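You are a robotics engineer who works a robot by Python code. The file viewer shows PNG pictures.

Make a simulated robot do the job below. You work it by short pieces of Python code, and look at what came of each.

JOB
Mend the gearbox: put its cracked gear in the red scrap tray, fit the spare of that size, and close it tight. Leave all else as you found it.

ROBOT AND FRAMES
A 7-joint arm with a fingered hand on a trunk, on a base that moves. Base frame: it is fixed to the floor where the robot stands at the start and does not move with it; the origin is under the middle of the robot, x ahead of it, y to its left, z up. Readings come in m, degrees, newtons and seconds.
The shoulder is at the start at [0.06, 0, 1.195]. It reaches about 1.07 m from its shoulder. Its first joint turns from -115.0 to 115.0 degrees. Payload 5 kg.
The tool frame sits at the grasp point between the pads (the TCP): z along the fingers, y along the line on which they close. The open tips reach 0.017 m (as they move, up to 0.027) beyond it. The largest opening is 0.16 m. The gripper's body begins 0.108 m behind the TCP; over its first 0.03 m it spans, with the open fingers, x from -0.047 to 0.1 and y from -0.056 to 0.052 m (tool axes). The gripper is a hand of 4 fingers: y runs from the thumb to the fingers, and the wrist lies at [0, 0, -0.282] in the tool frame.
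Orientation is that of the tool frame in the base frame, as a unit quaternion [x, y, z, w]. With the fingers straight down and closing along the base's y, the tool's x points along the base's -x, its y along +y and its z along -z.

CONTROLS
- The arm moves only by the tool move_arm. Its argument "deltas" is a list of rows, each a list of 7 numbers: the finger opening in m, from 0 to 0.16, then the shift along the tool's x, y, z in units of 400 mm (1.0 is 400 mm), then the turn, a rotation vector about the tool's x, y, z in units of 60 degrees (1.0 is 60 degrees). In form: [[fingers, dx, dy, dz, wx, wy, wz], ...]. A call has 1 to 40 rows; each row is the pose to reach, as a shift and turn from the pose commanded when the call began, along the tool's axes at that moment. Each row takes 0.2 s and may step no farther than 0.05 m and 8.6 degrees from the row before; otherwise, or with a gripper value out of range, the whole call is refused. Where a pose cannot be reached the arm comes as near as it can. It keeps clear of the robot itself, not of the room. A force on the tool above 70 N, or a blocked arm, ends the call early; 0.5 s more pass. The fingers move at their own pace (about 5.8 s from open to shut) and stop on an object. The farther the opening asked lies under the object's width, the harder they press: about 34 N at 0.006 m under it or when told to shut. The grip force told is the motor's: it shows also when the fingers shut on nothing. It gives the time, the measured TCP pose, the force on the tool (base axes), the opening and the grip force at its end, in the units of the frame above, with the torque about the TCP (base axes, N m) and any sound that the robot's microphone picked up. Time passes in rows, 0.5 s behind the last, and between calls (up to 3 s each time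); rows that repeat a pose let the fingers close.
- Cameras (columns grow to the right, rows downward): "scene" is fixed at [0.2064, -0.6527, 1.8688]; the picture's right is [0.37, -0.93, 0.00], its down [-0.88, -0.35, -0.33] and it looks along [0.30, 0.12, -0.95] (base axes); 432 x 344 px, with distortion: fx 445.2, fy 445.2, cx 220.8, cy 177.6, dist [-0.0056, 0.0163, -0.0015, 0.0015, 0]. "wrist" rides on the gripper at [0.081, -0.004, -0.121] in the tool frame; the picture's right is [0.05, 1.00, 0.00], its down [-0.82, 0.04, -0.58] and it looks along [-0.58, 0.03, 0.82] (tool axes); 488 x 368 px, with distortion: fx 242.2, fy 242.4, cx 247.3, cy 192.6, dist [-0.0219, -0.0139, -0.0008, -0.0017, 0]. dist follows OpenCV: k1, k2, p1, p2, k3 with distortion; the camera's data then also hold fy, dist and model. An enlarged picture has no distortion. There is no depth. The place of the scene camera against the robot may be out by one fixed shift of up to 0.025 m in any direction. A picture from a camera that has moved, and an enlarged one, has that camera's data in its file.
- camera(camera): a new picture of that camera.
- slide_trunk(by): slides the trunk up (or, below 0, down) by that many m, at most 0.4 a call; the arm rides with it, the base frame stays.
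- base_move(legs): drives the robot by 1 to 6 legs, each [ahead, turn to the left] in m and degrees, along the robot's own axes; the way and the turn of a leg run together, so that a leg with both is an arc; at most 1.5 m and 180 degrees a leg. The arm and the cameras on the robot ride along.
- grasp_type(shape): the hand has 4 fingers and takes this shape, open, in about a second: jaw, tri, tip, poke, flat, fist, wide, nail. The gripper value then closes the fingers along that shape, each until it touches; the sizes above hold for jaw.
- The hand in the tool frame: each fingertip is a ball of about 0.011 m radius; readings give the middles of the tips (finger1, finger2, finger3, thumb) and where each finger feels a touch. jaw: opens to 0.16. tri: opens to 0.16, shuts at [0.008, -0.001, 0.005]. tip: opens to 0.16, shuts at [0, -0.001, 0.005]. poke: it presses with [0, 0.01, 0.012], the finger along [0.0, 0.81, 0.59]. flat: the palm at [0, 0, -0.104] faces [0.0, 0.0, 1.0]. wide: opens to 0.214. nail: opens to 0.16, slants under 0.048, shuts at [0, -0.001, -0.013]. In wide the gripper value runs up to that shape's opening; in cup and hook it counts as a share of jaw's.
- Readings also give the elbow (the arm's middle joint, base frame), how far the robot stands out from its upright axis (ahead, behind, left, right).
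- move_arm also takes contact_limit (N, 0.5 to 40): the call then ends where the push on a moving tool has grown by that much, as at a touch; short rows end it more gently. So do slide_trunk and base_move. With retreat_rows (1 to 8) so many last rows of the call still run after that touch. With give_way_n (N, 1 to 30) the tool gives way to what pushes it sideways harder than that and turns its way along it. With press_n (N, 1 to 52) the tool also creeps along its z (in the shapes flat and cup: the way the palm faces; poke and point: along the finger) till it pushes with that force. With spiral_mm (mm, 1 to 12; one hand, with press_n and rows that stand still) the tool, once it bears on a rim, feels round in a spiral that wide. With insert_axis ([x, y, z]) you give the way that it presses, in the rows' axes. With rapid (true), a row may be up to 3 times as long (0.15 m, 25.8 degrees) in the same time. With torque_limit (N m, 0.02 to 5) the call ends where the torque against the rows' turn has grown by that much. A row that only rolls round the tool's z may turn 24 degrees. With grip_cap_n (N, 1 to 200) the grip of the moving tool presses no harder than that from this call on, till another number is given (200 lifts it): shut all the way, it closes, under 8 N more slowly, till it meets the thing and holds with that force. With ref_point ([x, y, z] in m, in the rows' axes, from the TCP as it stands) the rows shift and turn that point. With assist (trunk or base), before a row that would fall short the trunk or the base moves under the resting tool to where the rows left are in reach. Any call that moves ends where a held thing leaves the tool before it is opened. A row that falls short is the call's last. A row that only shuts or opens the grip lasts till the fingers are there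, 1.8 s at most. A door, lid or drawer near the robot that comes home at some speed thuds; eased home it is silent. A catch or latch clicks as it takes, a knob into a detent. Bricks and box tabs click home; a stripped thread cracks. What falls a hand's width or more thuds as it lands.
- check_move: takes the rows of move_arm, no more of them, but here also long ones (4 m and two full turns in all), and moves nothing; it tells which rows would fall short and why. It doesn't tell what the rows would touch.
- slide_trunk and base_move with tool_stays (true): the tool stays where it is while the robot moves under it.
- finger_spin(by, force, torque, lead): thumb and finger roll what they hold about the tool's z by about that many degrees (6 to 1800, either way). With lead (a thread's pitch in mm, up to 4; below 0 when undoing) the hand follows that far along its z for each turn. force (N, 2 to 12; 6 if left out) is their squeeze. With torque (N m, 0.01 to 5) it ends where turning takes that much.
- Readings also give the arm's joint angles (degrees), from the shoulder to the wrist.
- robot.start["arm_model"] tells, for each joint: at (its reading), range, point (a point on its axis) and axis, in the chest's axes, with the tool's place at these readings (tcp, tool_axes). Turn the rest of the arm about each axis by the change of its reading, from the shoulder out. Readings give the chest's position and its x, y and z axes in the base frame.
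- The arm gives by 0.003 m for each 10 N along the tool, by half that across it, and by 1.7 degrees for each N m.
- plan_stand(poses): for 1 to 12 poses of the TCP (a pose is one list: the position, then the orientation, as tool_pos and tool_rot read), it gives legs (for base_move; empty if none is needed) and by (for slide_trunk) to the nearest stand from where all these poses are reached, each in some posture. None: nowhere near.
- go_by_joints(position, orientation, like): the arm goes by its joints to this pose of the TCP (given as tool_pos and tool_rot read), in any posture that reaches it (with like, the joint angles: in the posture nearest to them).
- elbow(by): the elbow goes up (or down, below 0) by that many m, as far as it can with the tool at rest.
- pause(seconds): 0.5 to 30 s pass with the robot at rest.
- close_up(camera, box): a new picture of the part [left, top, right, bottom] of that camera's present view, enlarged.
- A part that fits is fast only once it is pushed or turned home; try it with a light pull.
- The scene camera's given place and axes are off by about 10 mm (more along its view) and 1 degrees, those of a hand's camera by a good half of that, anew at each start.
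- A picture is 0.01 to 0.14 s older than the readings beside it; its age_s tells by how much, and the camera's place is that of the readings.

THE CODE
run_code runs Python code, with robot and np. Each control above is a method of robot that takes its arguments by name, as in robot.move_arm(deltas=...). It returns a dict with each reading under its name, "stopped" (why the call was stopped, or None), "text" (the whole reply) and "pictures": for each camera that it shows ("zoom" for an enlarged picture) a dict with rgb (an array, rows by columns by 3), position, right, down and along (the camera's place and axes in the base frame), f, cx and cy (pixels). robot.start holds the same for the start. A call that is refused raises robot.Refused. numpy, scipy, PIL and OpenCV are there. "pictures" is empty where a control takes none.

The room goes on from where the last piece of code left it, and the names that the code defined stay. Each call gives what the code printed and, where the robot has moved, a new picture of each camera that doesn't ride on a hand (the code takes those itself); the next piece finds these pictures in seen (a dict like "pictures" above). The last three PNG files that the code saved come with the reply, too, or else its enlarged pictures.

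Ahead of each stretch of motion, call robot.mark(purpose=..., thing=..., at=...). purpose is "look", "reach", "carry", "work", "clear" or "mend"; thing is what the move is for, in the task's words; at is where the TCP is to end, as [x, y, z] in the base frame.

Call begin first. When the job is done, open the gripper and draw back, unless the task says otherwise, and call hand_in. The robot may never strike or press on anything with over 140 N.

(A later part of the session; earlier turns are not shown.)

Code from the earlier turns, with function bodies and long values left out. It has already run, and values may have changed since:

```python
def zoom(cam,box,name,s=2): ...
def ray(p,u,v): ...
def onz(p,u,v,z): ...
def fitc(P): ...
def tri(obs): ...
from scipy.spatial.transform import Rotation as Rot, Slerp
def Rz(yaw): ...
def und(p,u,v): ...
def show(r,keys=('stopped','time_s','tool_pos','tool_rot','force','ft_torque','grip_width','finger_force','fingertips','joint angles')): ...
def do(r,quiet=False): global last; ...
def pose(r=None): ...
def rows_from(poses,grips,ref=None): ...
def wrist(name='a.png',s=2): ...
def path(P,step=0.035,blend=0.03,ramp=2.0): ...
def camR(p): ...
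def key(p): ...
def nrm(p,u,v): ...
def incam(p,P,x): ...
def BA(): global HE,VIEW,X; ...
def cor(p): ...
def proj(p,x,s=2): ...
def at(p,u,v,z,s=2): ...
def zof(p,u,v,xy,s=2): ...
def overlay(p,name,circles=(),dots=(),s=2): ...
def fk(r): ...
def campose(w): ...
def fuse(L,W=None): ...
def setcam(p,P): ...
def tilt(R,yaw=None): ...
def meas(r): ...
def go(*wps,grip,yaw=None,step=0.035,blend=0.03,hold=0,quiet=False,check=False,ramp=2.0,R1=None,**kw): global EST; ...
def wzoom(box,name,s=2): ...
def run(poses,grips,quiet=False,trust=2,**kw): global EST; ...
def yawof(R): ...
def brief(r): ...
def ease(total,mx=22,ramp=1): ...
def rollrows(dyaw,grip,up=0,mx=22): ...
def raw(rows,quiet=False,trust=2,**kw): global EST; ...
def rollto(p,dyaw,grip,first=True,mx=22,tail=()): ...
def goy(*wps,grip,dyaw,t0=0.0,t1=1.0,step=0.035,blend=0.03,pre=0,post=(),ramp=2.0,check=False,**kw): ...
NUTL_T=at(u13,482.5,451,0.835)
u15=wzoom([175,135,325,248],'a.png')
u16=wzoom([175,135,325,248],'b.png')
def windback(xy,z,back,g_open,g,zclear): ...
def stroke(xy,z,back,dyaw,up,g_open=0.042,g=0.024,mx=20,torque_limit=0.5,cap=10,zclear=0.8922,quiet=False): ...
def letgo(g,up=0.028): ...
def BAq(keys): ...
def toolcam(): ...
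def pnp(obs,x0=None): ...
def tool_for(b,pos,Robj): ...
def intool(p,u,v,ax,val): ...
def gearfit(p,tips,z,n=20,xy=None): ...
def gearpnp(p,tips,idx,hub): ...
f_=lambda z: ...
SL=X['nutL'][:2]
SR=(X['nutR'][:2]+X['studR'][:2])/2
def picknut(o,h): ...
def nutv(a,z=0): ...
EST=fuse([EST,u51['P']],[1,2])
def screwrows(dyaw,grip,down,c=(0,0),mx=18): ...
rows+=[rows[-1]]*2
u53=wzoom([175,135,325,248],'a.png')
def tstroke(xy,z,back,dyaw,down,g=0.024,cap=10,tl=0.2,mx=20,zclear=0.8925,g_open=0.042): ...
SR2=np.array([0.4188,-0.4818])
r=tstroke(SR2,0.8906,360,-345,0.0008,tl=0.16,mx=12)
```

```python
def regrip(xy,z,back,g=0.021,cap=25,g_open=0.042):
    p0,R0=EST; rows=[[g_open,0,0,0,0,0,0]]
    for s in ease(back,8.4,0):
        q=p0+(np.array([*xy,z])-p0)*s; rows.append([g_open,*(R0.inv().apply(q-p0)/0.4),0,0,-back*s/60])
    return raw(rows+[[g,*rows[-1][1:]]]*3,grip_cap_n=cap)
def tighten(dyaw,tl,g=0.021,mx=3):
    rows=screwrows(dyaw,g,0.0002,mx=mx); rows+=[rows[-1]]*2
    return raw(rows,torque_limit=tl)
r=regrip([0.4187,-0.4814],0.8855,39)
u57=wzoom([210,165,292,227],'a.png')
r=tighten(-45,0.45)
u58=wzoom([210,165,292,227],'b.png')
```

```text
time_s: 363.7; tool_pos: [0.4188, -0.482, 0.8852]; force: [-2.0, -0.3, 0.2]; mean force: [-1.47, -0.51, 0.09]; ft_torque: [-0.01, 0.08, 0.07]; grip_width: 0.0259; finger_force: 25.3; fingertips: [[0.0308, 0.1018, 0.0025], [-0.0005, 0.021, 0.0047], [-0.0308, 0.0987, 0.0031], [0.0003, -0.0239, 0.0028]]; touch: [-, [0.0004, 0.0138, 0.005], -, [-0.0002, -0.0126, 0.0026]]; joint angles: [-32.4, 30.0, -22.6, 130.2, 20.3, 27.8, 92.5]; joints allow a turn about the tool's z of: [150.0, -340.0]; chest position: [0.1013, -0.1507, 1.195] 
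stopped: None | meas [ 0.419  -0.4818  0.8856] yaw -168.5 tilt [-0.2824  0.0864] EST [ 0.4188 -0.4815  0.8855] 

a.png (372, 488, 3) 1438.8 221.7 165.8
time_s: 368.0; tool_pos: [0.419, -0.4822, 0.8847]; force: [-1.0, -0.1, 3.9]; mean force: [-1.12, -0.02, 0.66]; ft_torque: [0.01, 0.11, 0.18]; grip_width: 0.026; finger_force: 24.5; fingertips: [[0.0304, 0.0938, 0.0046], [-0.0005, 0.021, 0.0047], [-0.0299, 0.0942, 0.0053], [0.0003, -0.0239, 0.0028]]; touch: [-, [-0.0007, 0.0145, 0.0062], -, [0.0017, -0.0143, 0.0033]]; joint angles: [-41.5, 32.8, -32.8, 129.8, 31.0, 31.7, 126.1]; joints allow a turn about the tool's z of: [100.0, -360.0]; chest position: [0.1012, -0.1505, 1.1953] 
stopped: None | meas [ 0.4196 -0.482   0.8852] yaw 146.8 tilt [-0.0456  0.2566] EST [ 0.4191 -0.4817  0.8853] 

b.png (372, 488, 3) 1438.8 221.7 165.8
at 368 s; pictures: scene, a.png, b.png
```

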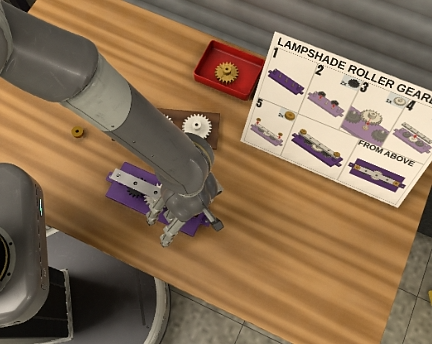

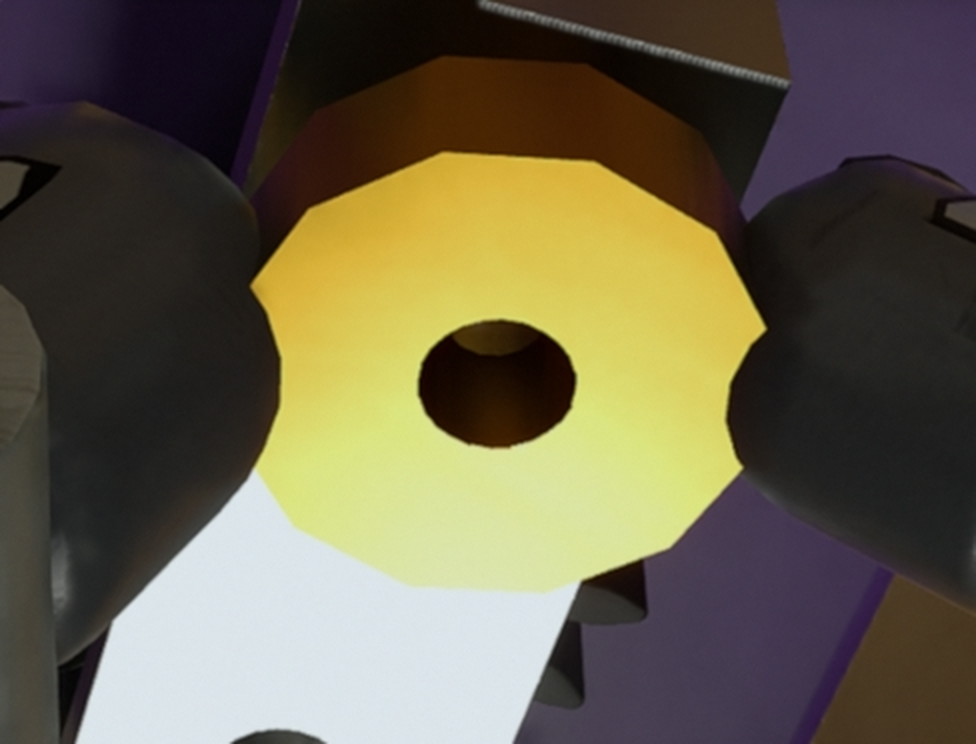

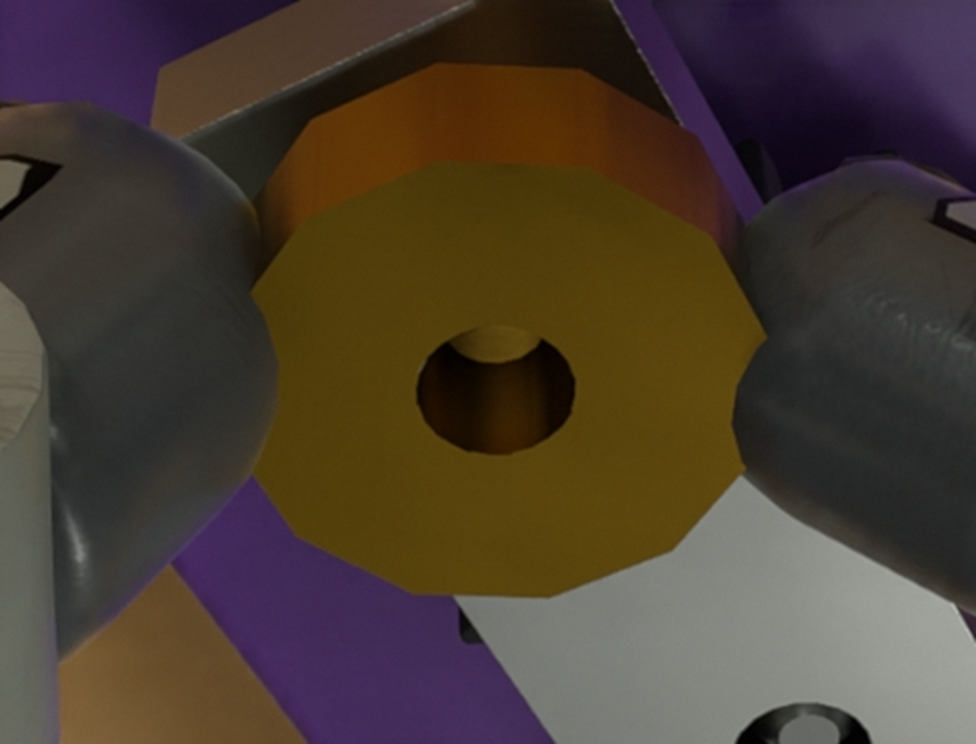

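```python
r=regrip([0.4187,-0.4816],0.8858,58)
u57=wzoom([210,165,292,227],'a.png')
r=tighten(-54,0.45)
u58=wzoom([210,165,292,227],'b.png')
```

```text
time_s: 372.5; tool_pos: [0.4192, -0.4822, 0.8856]; force: [0.9, -1.4, 0.2]; mean force: [0.09, -1.02, -0.02]; ft_torque: [-0.02, 0.01, 0.03]; grip_width: 0.0256; finger_force: 25.2; fingertips: [[0.0299, 0.1003, 0.0013], [0.0002, 0.0224, 0.0055], [-0.0297, 0.1027, 0.002], [-0.0003, -0.0239, 0.0038]]; touch: [-, [-0.0009, 0.0153, 0.0061], -, [-0.001, -0.0139, 0.0043]]; joint angles: [-28.4, 29.5, -18.4, 130.0, 16.3, 26.8, 83.6]; joints allow a turn about the tool's z of: [150.0, -320.0]; chest position: [0.1015, -0.1507, 1.1952] 
stopped: None | meas [ 0.4199 -0.4826  0.8855] yaw -155.8 tilt [-0.2336 -0.1344] EST [ 0.4191 -0.4819  0.8857] 

a.png (372, 488, 3) 1438.8 221.7 165.8
time_s: 377.6; tool_pos: [0.4174, -0.4804, 0.8848]; force: [2.3, -1.6, 0.2]; mean force: [2.75, -1.25, 0.08]; ft_torque: [0.02, 0.04, 0.26]; grip_width: 0.0248; finger_force: 22.1; fingertips: [[0.0289, 0.0952, 0.0047], [0.0004, 0.0208, 0.0064], [-0.0302, 0.0951, 0.0039], [-0.0003, -0.0239, 0.0038]]; touch: [-, [-0.0002, 0.0138, 0.007], -, [0.0015, -0.0151, 0.0044]]; joint angles: [-41.3, 32.6, -32.6, 130.1, 31.2, 31.2, 122.1]; joints allow a turn about the tool's z of: [110.0, -360.0]; chest position: [0.1017, -0.1508, 1.1952] 
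stopped: None | meas [ 0.4185 -0.4812  0.8851] yaw 150.8 tilt [-0.1964  0.0989] EST [ 0.4189 -0.4817  0.8854] 

b.png (372, 488, 3) 1438.8 221.7 165.8
at 378 s; pictures: scene, a.png, b.png
```

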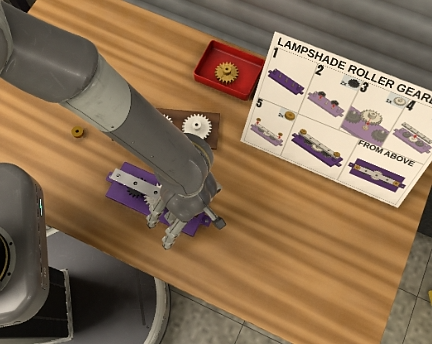

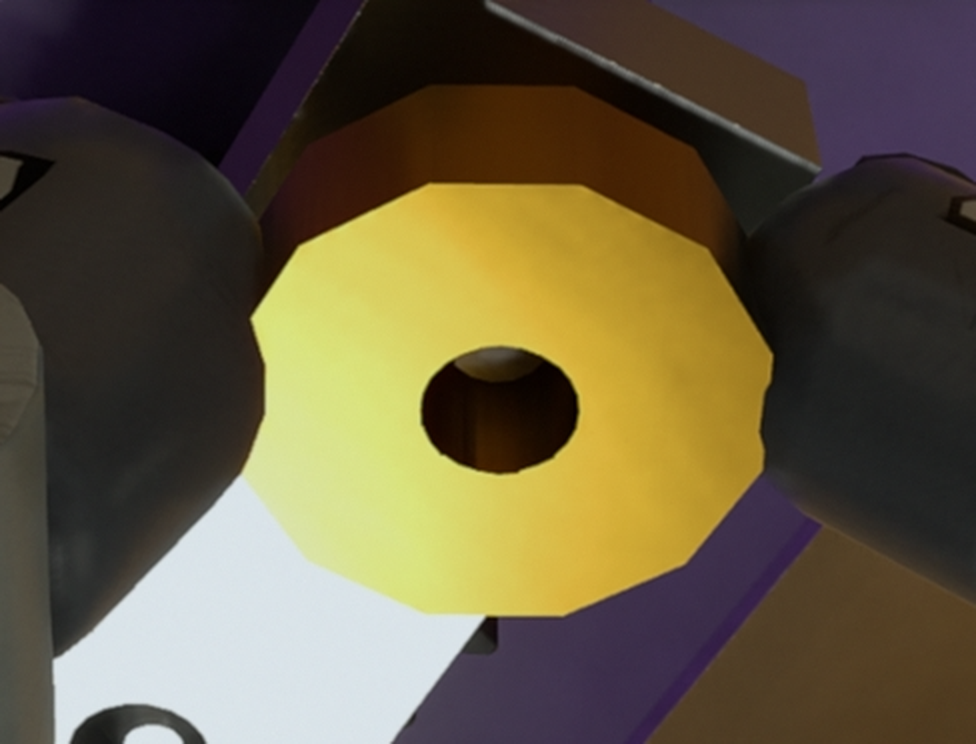

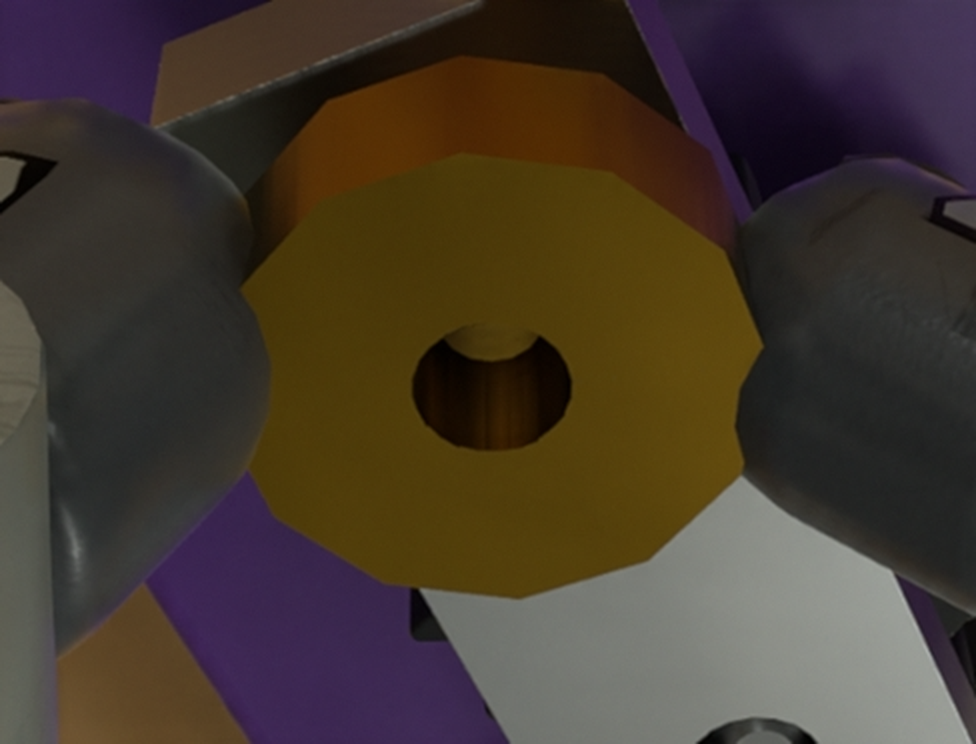

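```python
def nutphase(p,V,c,z=0.8853):
    C=at(p,*c,z); P=np.array([at(p,u,v,z) for u,v in V]); a=np.arctan2(P[:,1]-C[1],P[:,0]-C[0]); return (np.degrees(np.angle(np.exp(12j*a).mean()))/12)%30
print('vertex phase before',nutphase(u57,[(299,245),(429,184),(582,185),(709,250),(687,564),(566,616),(427,614),(307,559)],(500,410)),'after',nutphase(u58,[(463,152),(611,172),(724,250),(649,559),(522,599),(386,583),(277,519)],(492,387)))
r=regrip([0.4187,-0.4816],0.8852,28,g=0.016,cap=36)
r=tighten(-16,0.6,g=0.016,mx=1.5)
u59=wzoom([210,165,292,227],'b.png')
```

```text
vertex phase before 11.698549529901152 after 10.41140737452476
time_s: 382.0; tool_pos: [0.4192, -0.4817, 0.8836]; force: [2.2, 0.0, -2.1]; mean force: [-0.04, 0.37, -0.38]; ft_torque: [0.0, 0.03, 0.16]; grip_width: 0.0273; finger_force: 33.9; fingertips: [[0.0304, 0.0966, 0.0045], [0.0002, 0.022, 0.0053], [-0.0304, 0.0957, 0.0041], [0.0003, -0.0235, 0.0033]]; touch: [-, [-0.0017, 0.0145, 0.0063], -, [0.0013, -0.0146, 0.0032]]; joint angles: [-35.2, 30.9, -25.7, 130.2, 24.2, 28.5, 101.7]; joints allow a turn about the tool's z of: [140.0, -350.0]; chest position: [0.1017, -0.1507, 1.1952] 
stopped: None | meas [ 0.4192 -0.4816  0.884 ] yaw 178.6 tilt [-0.2719  0.1307] EST [ 0.4189 -0.4816  0.8848] 

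time_s: 385.0; tool_pos: [0.4189, -0.4789, 0.8852]; force: [2.0, 4.4, 0.5]; mean force: [1.99, 4.29, -0.23]; ft_torque: [0.0, 0.08, 0.2]; grip_width: 0.0271; finger_force: 34.1; fingertips: [[0.0304, 0.0964, 0.0045], [0.0001, 0.0212, 0.0055], [-0.0296, 0.0961, 0.0053], [0.0003, -0.0235, 0.0033]]; touch: [-, [0.0006, 0.0133, 0.005], -, [-0.0006, -0.0156, 0.0028]]; joint angles: [-38.6, 31.9, -29.5, 130.1, 28.7, 30.3, 112.7]; joints allow a turn about the tool's z of: [120.0, -360.0]; chest position: [0.1017, -0.1503, 1.1952] 
stopped: None | meas [ 0.4196 -0.4791  0.8848] yaw 162.7 tilt [0.1086 0.0629] EST [ 0.4191 -0.4808  0.8847] 

b.png (372, 488, 3) 1438.8 221.7 165.8
at 385 s; pictures: scene, b.png
```

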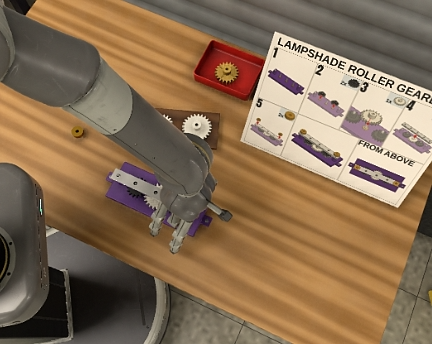

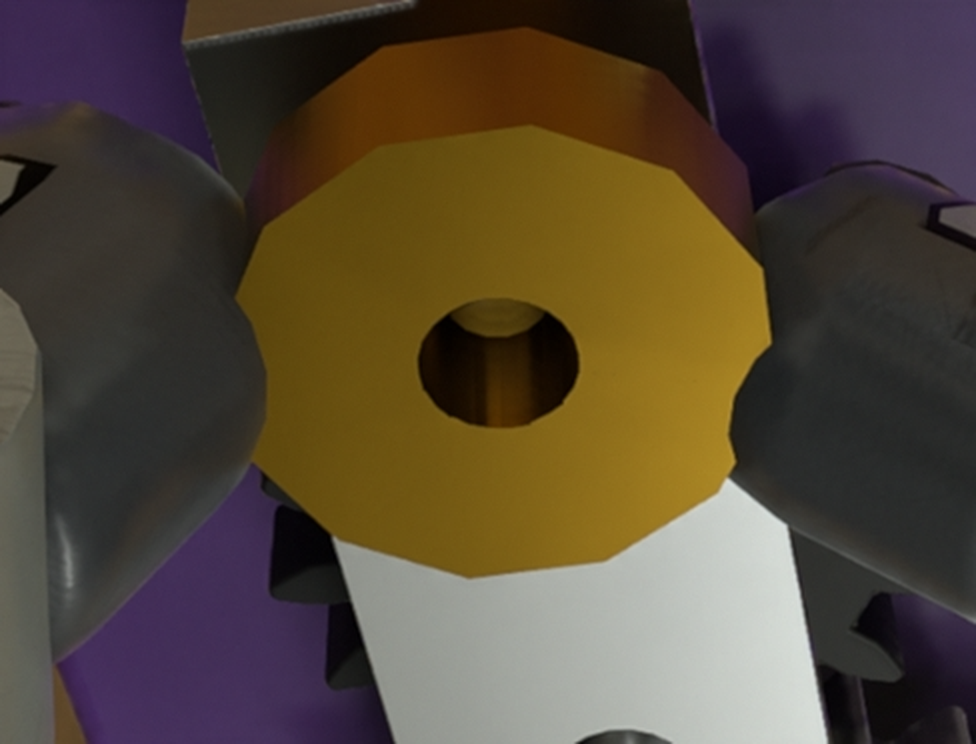

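```python
print(nutphase(u59,[(379,146),(532,125),(672,170),(606,561),(471,578),(342,544),(265,226)],(498.5,363)))
print('unscrewing: before',nutphase(u15,[(460,281),(535,284),(602,313),(532,513),(461,513),(398,485)],(495,402.5)),'after',nutphase(u16,[(476,260),(550,269),(612,306),(513,498),(441,492),(577,478)],(495,384.5)))
```

```text
10.215562104865972
unscrewing: before 1.196111616869773 after 18.480684334009432
at 385 s; pictures: none, as the robot has not moved
```

```python
robot.mark(purpose='clear',thing='right thumb nut',at=[*SR,0.915])
r=raw([[0.044,0,0,0,0,0,0]]*2+[[0.044,0,0,-d/0.4,0,0,0] for d in (0.004,0.016,0.030)],quiet=True)
u60=wzoom([205,135,297,204],'b.png')
NT=NUTL_T[:2].copy()
robot.mark(purpose='reach',thing='left thumb nut',at=[*NT,0.838])
args=([0.43,-0.44,0.93],[*NT,0.925],[*NT,0.858]); kw=dict(grip=0.044,dyaw=90+360-yawof(EST[1]),t0=0.0,t1=0.93,step=0.03,blend=0.03,ramp=0)
print(goy(*args,check=True,**kw))
r=goy(*args,grip_cap_n=8,**kw)
u61=wzoom([175,105,325,218],'a.png'); print(u61['P'][0]); sB4=zoom('scene',[150,182,222,239],'c.png')
```

```text
b.png (372, 488, 3) 1281.6 223.8 308.4
(38, 'every row is in reach\nfingertips at the last pose, as now bent (base frame): [[0.472, 0.005, 0.871], [0.502, -0.085, 0.853], [0.532, 0.005, 0.872], [0.502, -0.152, 0.855]]')
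time_s: 396.8; tool_pos: [0.5018, -0.1149, 0.8579]; force: [-0.7, -0.6, -0.1]; ft_torque: [0.0, 0.0, -0.05]; grip_width: 0.0424; finger_force: 0.0; fingertips: [[0.0298, 0.122, -0.0128], [-0.0007, 0.0316, 0.0055], [-0.0306, 0.1216, -0.0128], [0.0002, -0.0345, 0.0034]]; joint angles: [-46.7, 33.5, 24.3, 133.1, -47.0, 23.8, -45.8]; joints allow a turn about the tool's z of: [300.0, -140.0]; chest position: [0.1015, -0.1506, 1.1952] 
stopped: None | meas [ 0.5029 -0.1154  0.858 ] yaw 90.0 tilt [-0.2144  0.0606] EST [ 0.5022 -0.1161  0.858 ] 

a.png (372, 488, 3) 784.3 234.5 287.4
[ 0.5031 -0.1154  0.8583]
c.png (343, 432, 3) 2668.0 425.0 -26.0
at 397 s; pictures: scene, b.png, a.png, c.png
```

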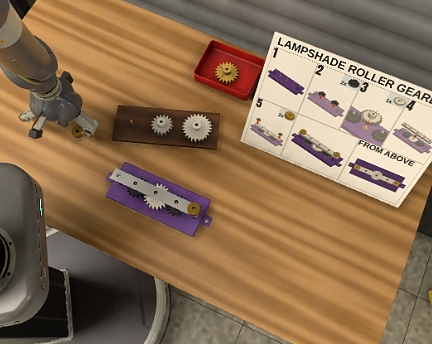

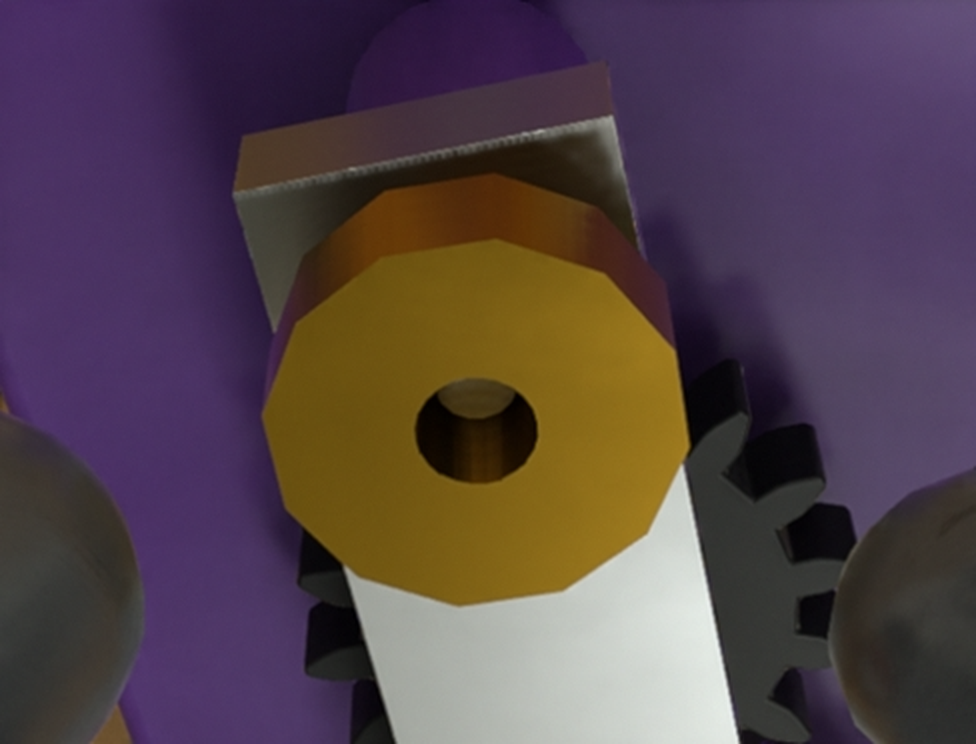

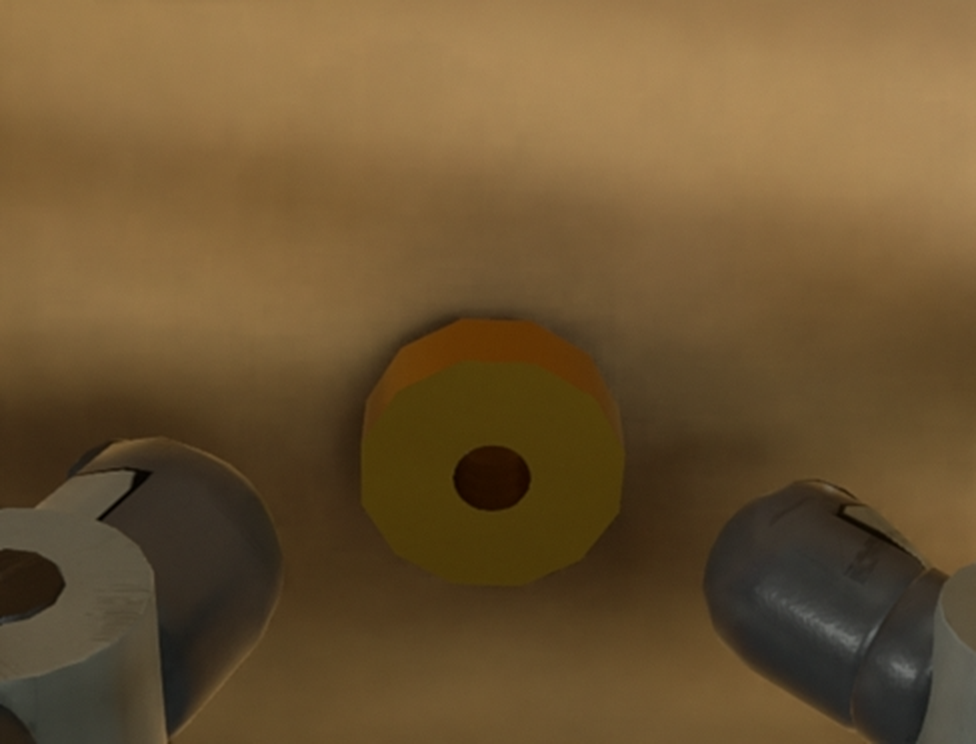

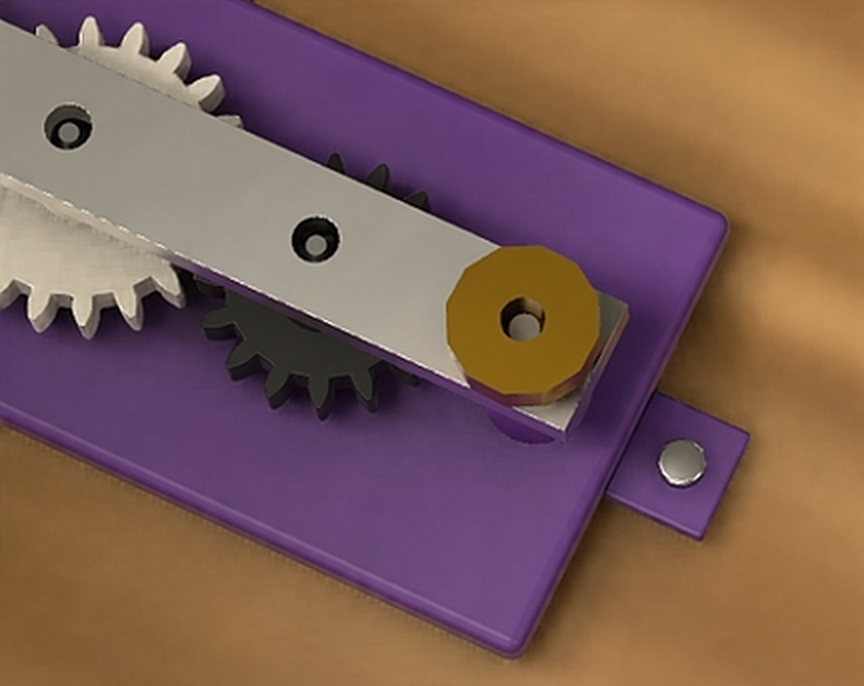

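```python
EST=fuse([EST,u61['P']],[1,2]); h=EST[0][2]-0.8343; o=intool(u61,492,478.5,2,h); print(o)
r=picknut(o,h)
u62=wzoom([175,135,325,248],'a.png'); print(u62['P'][0])
if r['finger_force']>4 and r['grip_width']>0.0243:
    robot.mark(purpose='carry',thing='left thumb nut onto its stud',at=[*SL,0.895])
    p=EST[0]
    r=goy(p+[0,0,0.065],[0.445,-0.24,0.923],[*SL,0.921],grip=0.024,dyaw=165-yawof(EST[1]),t0=0.1,step=0.02,blend=0.03)
    u63=wzoom([175,105,325,218],'b.png'); print(u63['P'][0]); u63b=wzoom([205,135,297,204],'c.png')
```

```text
[0.0004 0.     0.0239]
time_s: 399.6; tool_pos: [0.5009, -0.1174, 0.8382]; force: [0.3, 0.1, 1.9]; ft_torque: [0.04, 0.01, -0.04]; grip_width: 0.0357; finger_force: 0.0; fingertips: [[0.03, 0.1237, -0.0144], [0.0, 0.028, 0.0056], [-0.0307, 0.1254, -0.0147], [0.0003, -0.0306, 0.0043]]; touch: [-, [0.0001, 0.027, 0.0188], -, -]; joint angles: [-49.6, 36.0, 20.8, 132.8, -49.0, 20.6, -42.3]; joints allow a turn about the tool's z of: [300.0, -140.0]; chest position: [0.1014, -0.1505, 1.1952]; stopped in row 5: the force on the tool changed by as much as was asked; the commanded pose now lies on the row's line, as far along as the tool got 
stopped: stopped in row 5: the force on the tool changed by as much as was asked; the commanded pose now lies on the row's line, as far along as the tool got | meas [ 0.5018 -0.1173  0.8385] yaw 90.0 tilt [-0.2109  0.0699] EST [ 0.5018 -0.1173  0.8385] 

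time_s: 401.3; tool_pos: [0.501, -0.1175, 0.8378]; force: [0.1, 0.1, 0.9]; mean force: [0.11, 0.0, 0.2]; ft_torque: [0.02, -0.03, 0.0]; grip_width: 0.0261; finger_force: 8.0; fingertips: [[0.0299, 0.0983, 0.0027], [0.0001, 0.0211, 0.0062], [-0.0311, 0.0983, 0.003], [0.0002, -0.026, 0.0042]]; touch: [-, [-0.0005, 0.0145, 0.0055], -, [0.0008, -0.0156, 0.004]]; joint angles: [-49.8, 36.0, 20.7, 132.8, -49.1, 20.5, -42.2]; joints allow a turn about the tool's z of: [300.0, -140.0]; chest position: [0.1015, -0.1505, 1.1952] 
stopped: None | meas [ 0.502  -0.117   0.8382] yaw 90.1 tilt [-0.2173  0.0332] EST [ 0.5018 -0.1172  0.8384] 

a.png (372, 488, 3) 784.7 234.6 189.4
[ 0.5021 -0.117   0.838 ]
time_s: 404.5; tool_pos: [0.4258, -0.2824, 0.9217]; force: [0.2, -0.1, -1.3]; ft_torque: [0.01, 0.01, 0.01]; grip_width: 0.0261; finger_force: 7.8; fingertips: [[0.0303, 0.0938, 0.0053], [0.0001, 0.0211, 0.0062], [-0.0294, 0.0953, 0.0043], [0.0002, -0.026, 0.0042]]; touch: [-, [-0.0008, 0.014, 0.0064], -, [0.001, -0.015, 0.0042]]; joint angles: [10.3, 23.1, 53.4, 146.3, -51.9, 30.2, -147.1]; joints allow a turn about the tool's z of: [360.0, -40.0]; chest position: [0.1014, -0.1507, 1.1952] 
stopped: None | meas [ 0.426  -0.2817  0.9212] yaw 165.1 tilt [ 0.5006 -0.2665] EST [ 0.4266 -0.2818  0.9211] 

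b.png (372, 488, 3) 784.3 234.5 287.4
[ 0.426  -0.2814  0.9212]
c.png (372, 488, 3) 1281.6 223.8 308.4
at 404 s; pictures: scene, a.png, b.png, c.png
```

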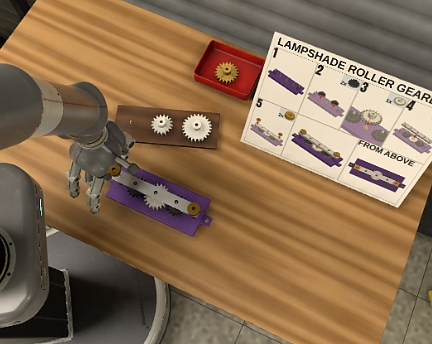

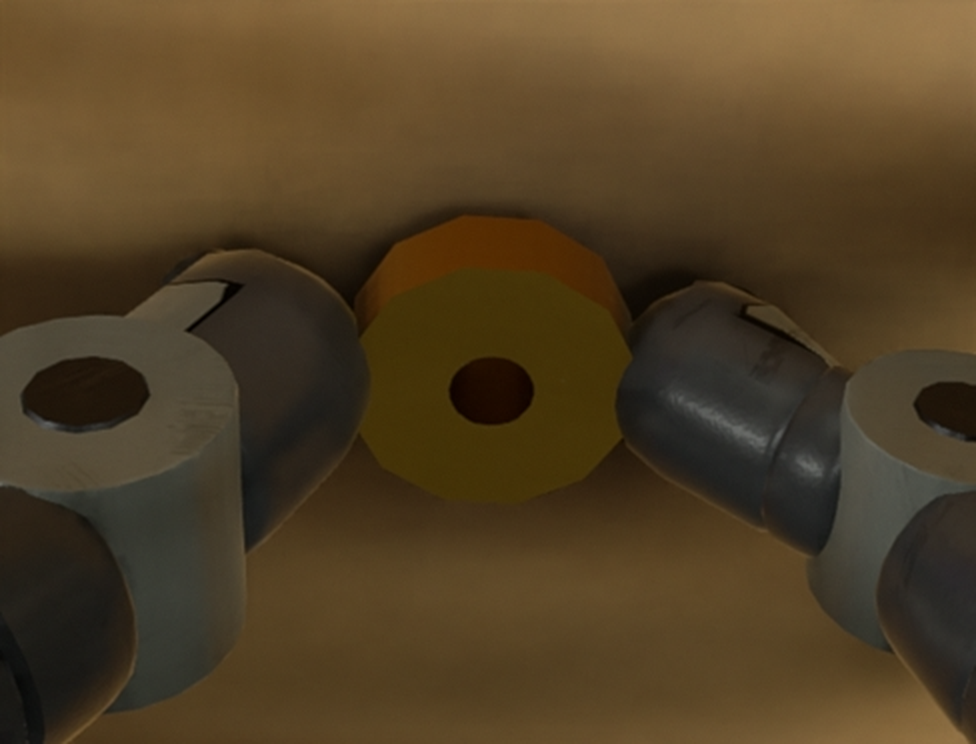

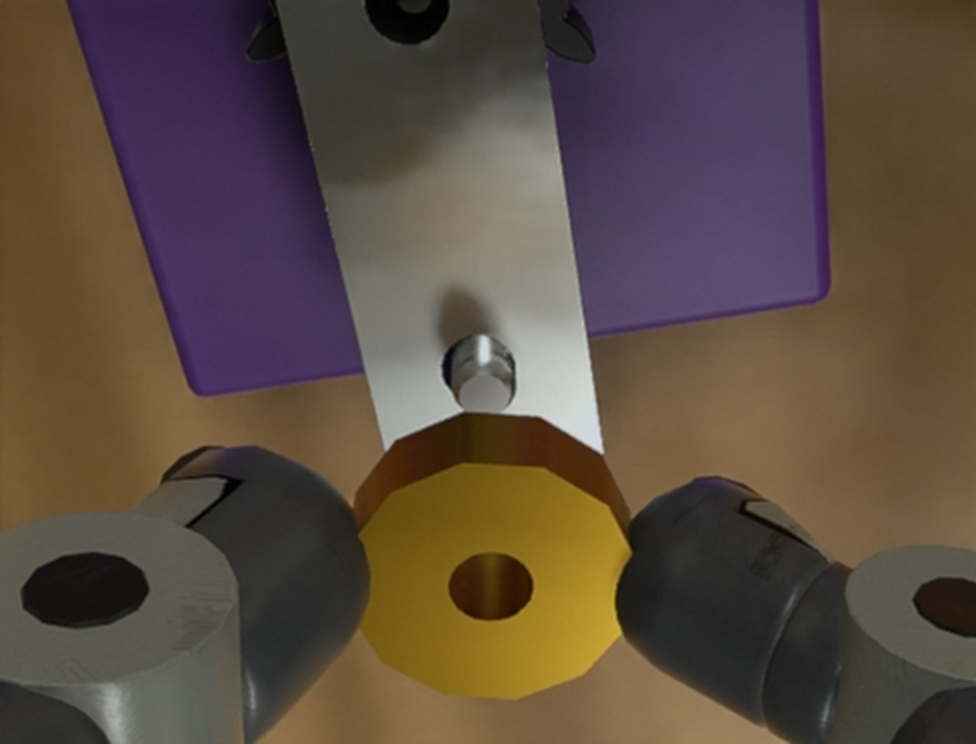

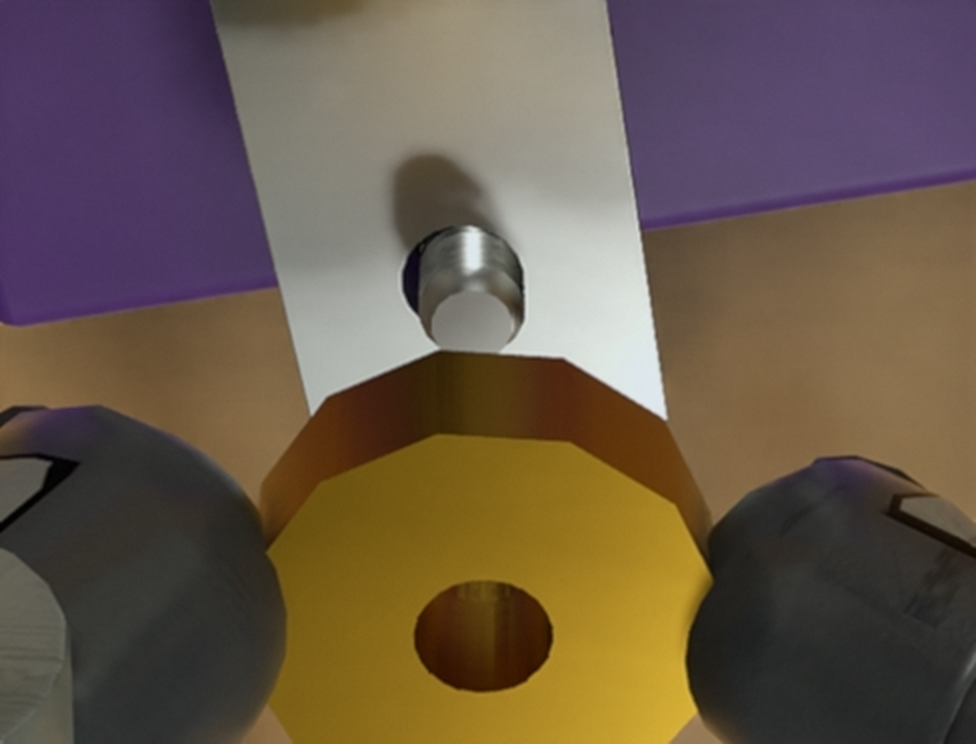

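```python
nb=intool(u63,490.5,586.5,2,0.004)+[0,0,0.015]
EST=fuse([EST,u63['P']],[1,2]); h=EST[0][2]-0.8785; st=intool(u63b,472,324,2,h); print(nb,st)
stud=EST[0]+EST[1].apply(st); print(stud,SL); stud[:2]=(stud[:2]*2+SL)/3
R=Rz(165); tg=stud-R.apply(nb)
r=go(tg+[0,0,0.003],grip=0.024,R1=R,step=0.007,quiet=True)
r=raw([[0.024,0,0,z/0.4,0,0,0] for z in np.arange(0.001,0.0105,0.001)],contact_limit=3)
u64=wzoom([175,135,325,248],'a.png'); print(u64['P'][0]); s64=zoom('scene',[80,145,152,202],'c.png')
```

```text
[-0.0002 -0.0003  0.019 ] [ 0.0005 -0.0008  0.0426]
[ 0.427  -0.2819  0.8785] [ 0.427  -0.2819]
time_s: 407.6; tool_pos: [0.426, -0.2821, 0.8949]; force: [-0.9, 0.0, -1.7]; ft_torque: [-0.01, 0.0, -0.03]; grip_width: 0.026; finger_force: 7.7; fingertips: [[0.0303, 0.0938, 0.0053], [0.0001, 0.0211, 0.0062], [-0.0294, 0.0953, 0.0043], [-0.0005, -0.0252, 0.0046]]; touch: [-, [-0.0004, 0.0135, 0.0064], -, [0.0004, -0.0155, 0.0036]]; joint angles: [1.5, 26.6, 44.5, 145.9, -60.2, 27.1, -137.2]; joints allow a turn about the tool's z of: [360.0, -40.0]; chest position: [0.1014, -0.1506, 1.1952]; stopped in row 7: the force on the tool changed by as much as was asked; the commanded pose now lies on the row's line, as far along as the tool got 
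stopped: stopped in row 7: the force on the tool changed by as much as was asked; the commanded pose now lies on the row's line, as far along as the tool got | meas [ 0.4266 -0.2819  0.8948] yaw 164.8 tilt [-0.2473  0.1294] EST [ 0.4266 -0.2819  0.8948] 

a.png (372, 488, 3) 784.7 234.6 189.4
[ 0.4262 -0.2819  0.8949]
c.png (343, 432, 3) 2661.9 843.6 195.6
at 408 s; pictures: scene, a.png, c.png
```

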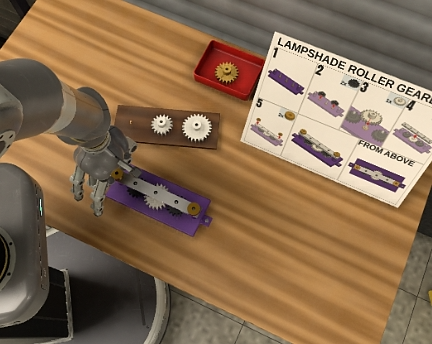

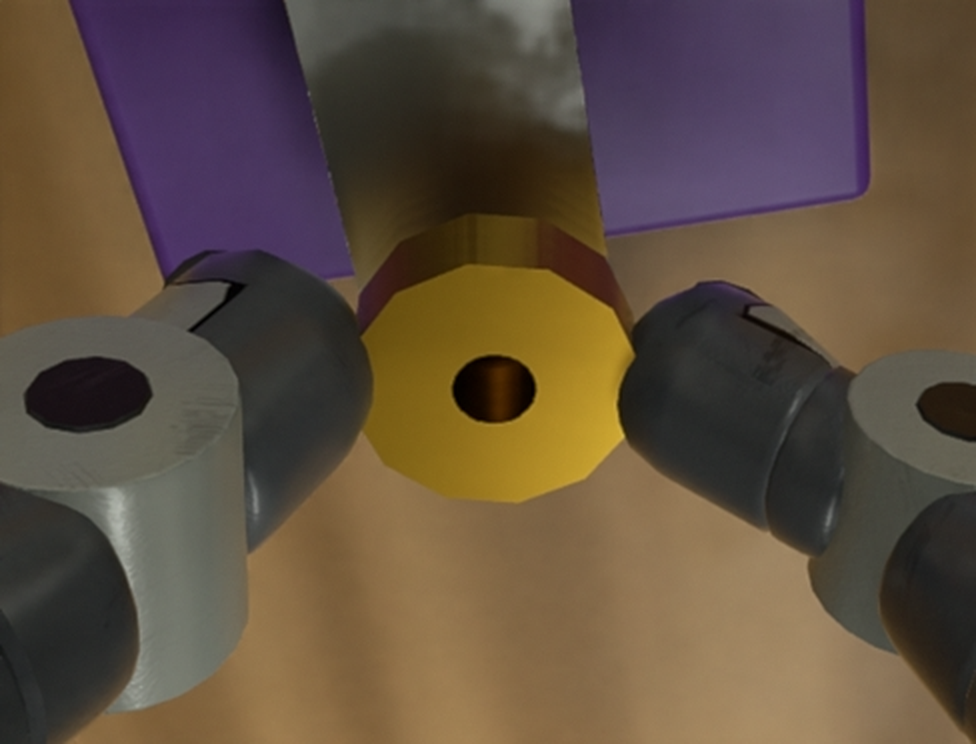

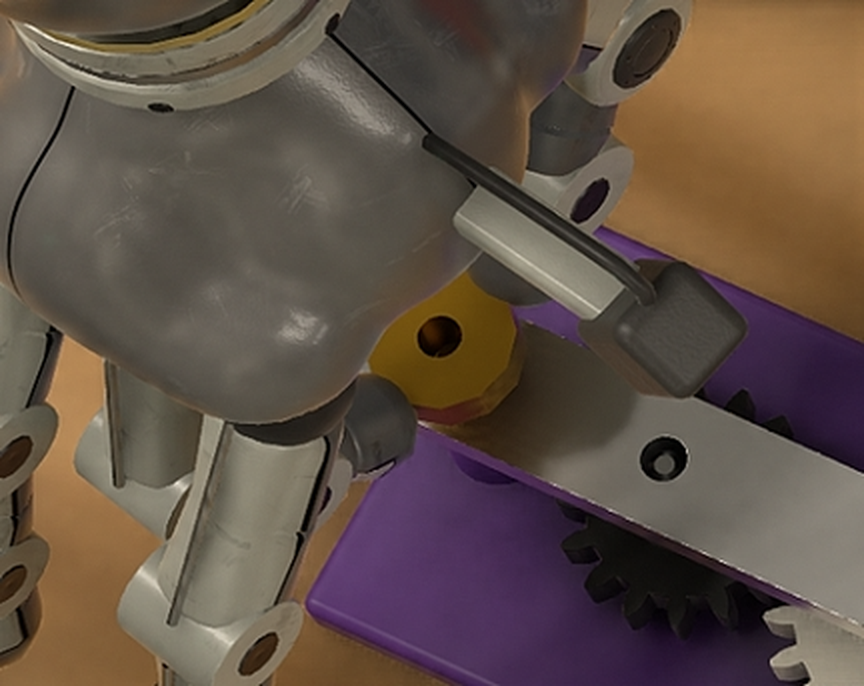

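```python
robot.mark(purpose='work',thing='left thumb nut (screw on and tighten)',at=[*SL,0.886])
rows=screwrows(-375,0.023,0.0021,c=(-0.0001,-0.0001),mx=16); rows+=[rows[-1]]*2
r=raw(rows,torque_limit=0.3,grip_cap_n=9)
u65=wzoom([175,135,325,248],'a.png'); print(u65['P'][0])
r=raw([[0.023,0,0,-0.0008/0.4,0,0,0]]+[[0.023,0,0,-0.0016/0.4,0,0,0]]*3)
u66=wzoom([175,135,325,248],'b.png')
```

```text
time_s: 413.1; tool_pos: [0.4271, -0.2819, 0.8936]; force: [-2.2, 2.5, -0.8]; mean force: [-2.25, 1.7, 0.15]; ft_torque: [0.03, 0.06, 0.0]; grip_width: 0.0258; finger_force: 9.3; fingertips: [[0.0303, 0.0938, 0.0053], [0.0001, 0.0211, 0.0062], [-0.0294, 0.0953, 0.0043], [0.0006, -0.0246, 0.0025]]; touch: [-, [-0.0008, 0.0159, 0.0057], -, [0.0012, -0.0143, 0.0033]]; joint angles: [-80.7, 26.1, -42.0, 145.7, 44.6, 25.7, 140.6]; joints allow a turn about the tool's z of: [60.0, -360.0]; chest position: [0.1012, -0.1505, 1.1952] 
stopped: None | meas [ 0.4274 -0.2824  0.8934] yaw 149.5 tilt [-0.0799  0.0678] EST [ 0.4269 -0.282   0.8929] 

a.png (372, 488, 3) 784.7 234.6 189.4
[ 0.4273 -0.2818  0.8935]
time_s: 414.0; tool_pos: [0.4276, -0.283, 0.8931]; force: [-1.4, 0.0, -3.9]; mean force: [-2.03, 1.32, -4.77]; ft_torque: [0.0, 0.01, 0.0]; grip_width: 0.0254; finger_force: 9.5; fingertips: [[0.0303, 0.0938, 0.0053], [-0.0009, 0.023, 0.0057], [-0.0294, 0.0953, 0.0043], [0.0006, -0.0246, 0.0025]]; touch: [-, [-0.0006, 0.0149, 0.0065], -, [0.0012, -0.0139, 0.0038]]; joint angles: [-81.2, 25.9, -42.3, 145.8, 44.1, 25.7, 140.8]; joints allow a turn about the tool's z of: [60.0, -360.0]; chest position: [0.1014, -0.1505, 1.1952] 
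stopped: None | meas [ 0.4276 -0.2825  0.8937] yaw 149.8 tilt [-0.0788  0.1131] EST [ 0.4271 -0.2822  0.8942] 

b.png (372, 488, 3) 784.7 234.6 189.4
at 414 s; pictures: scene, a.png, b.png
```

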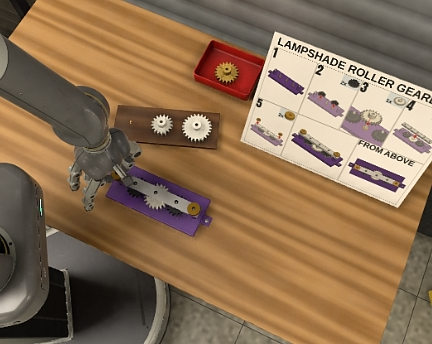

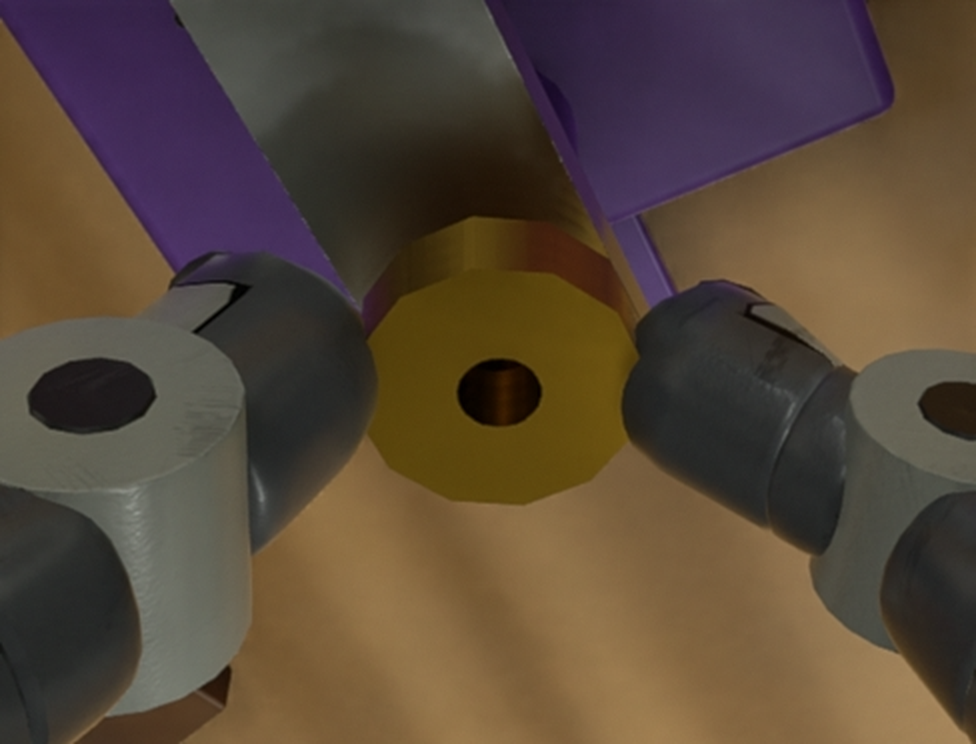

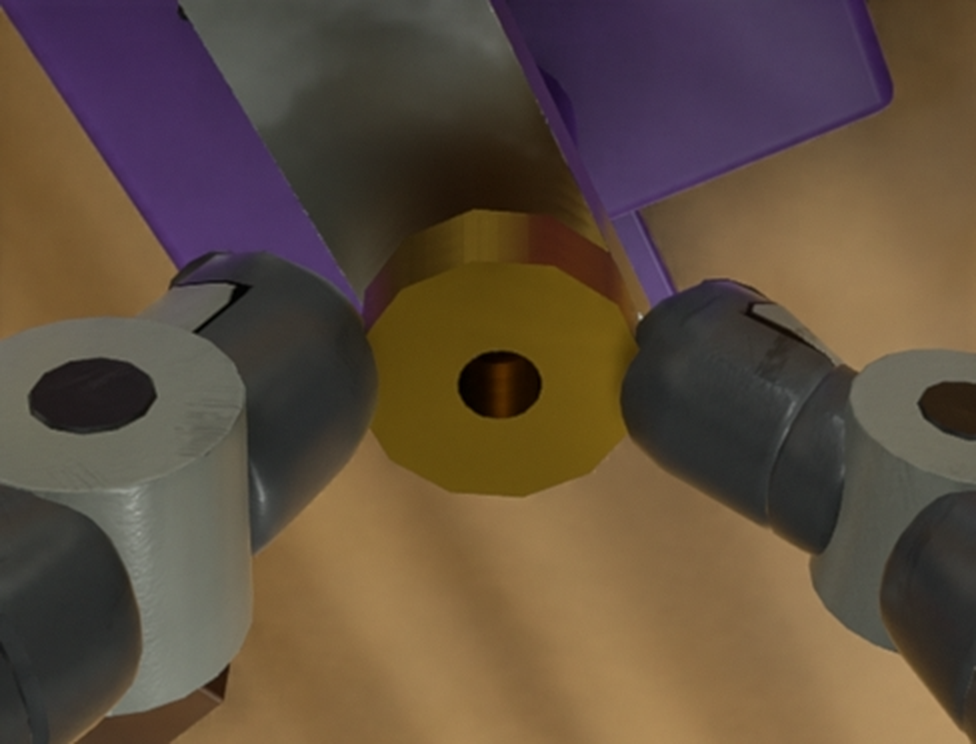

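```python
SL2=np.array([0.4267,-0.2819])
r=tstroke(SL2,0.8920,360,-360,0.0015)
u67=wzoom([175,135,325,248],'a.png')
if r['stopped'] is None:
    r=tstroke(SL2,0.8917,360,-360,0.0015)
    u68=wzoom([210,165,292,227],'b.png')
```

```text
time_s: 421.1; tool_pos: [0.4258, -0.2819, 0.8937]; force: [-0.5, 0.9, 0.3]; mean force: [-0.85, 0.65, -0.05]; ft_torque: [0.04, -0.01, 0.01]; grip_width: 0.0269; finger_force: 10.4; fingertips: [[0.0298, 0.1055, -0.0014], [-0.0001, 0.0219, 0.0064], [-0.0296, 0.1069, -0.0018], [0.0006, -0.0246, 0.0025]]; touch: [-, [-0.0008, 0.0142, 0.006], -, [0.0012, -0.0147, 0.0034]]; joint angles: [0.0, 26.4, 42.7, 145.8, -59.3, 26.1, -122.6]; joints allow a turn about the tool's z of: [360.0, -60.0]; chest position: [0.1013, -0.1506, 1.1953] 
stopped: None | meas [ 0.4268 -0.2822  0.8933] yaw 149.8 tilt [-0.183   0.0449] EST [ 0.4267 -0.282   0.8924] 

time_s: 425.6; tool_pos: [0.4259, -0.2832, 0.8917]; force: [-0.4, 1.2, 3.5]; mean force: [0.08, 0.62, 1.91]; ft_torque: [0.07, -0.01, 0.02]; grip_width: 0.0254; finger_force: 9.7; fingertips: [[0.0296, 0.0946, 0.0056], [-0.0001, 0.0219, 0.0064], [-0.0301, 0.0978, 0.0042], [0.0006, -0.0246, 0.0025]]; touch: [-, [-0.0011, 0.0141, 0.006], -, [0.0001, -0.0146, 0.0032]]; joint angles: [-79.6, 26.1, -40.6, 145.8, 44.5, 24.9, 140.9]; joints allow a turn about the tool's z of: [60.0, -360.0]; chest position: [0.1013, -0.1506, 1.1953] 
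stopped: None | meas [ 0.4263 -0.2827  0.8914] yaw 149.7 tilt [-0.0952  0.2128] EST [ 0.4266 -0.2822  0.8911] 

a.png (372, 488, 3) 784.7 234.6 189.4
time_s: 432.1; tool_pos: [0.4266, -0.2812, 0.8915]; force: [-0.5, 0.3, 0.9]; mean force: [-0.87, 0.54, 0.05]; ft_torque: [0.04, -0.01, 0.04]; grip_width: 0.0266; finger_force: 9.9; fingertips: [[0.03, 0.1059, -0.0016], [-0.0001, 0.0219, 0.0064], [-0.0294, 0.1064, -0.0003], [0.0006, -0.0246, 0.0025]]; touch: [-, [-0.0004, 0.0134, 0.0064], -, [0.0014, -0.0156, 0.0026]]; joint angles: [-0.1, 26.8, 42.7, 145.9, -60.4, 26.0, -121.3]; joints allow a turn about the tool's z of: [360.0, -60.0]; chest position: [0.1014, -0.1506, 1.1952] 
stopped: None | meas [ 0.427  -0.2813  0.8912] yaw 149.7 tilt [-0.1059  0.0737] EST [ 0.4268 -0.2817  0.8915] 

time_s: 436.6; tool_pos: [0.4269, -0.2815, 0.8901]; force: [0.4, -1.9, 0.2]; mean force: [-0.2, -1.66, 0.1]; ft_torque: [-0.02, 0.0, 0.02]; grip_width: 0.0263; finger_force: 10.2; fingertips: [[0.0302, 0.0951, 0.0046], [-0.0001, 0.0219, 0.0064], [-0.0297, 0.0967, 0.004], [-0.0002, -0.0243, 0.0033]]; touch: [-, [-0.0009, 0.0147, 0.0057], -, [0.001, -0.015, 0.0044]]; joint angles: [-80.4, 26.5, -41.3, 145.9, 46.2, 25.1, 139.5]; joints allow a turn about the tool's z of: [60.0, -360.0]; chest position: [0.1015, -0.1507, 1.1951] 
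stopped: None | meas [ 0.427  -0.2814  0.89  ] yaw 149.5 tilt [-0.0549  0.0843] EST [ 0.4269 -0.2816  0.89  ] 

b.png (372, 488, 3) 1438.8 221.7 165.8
at 437 s; pictures: scene, a.png, b.png
```

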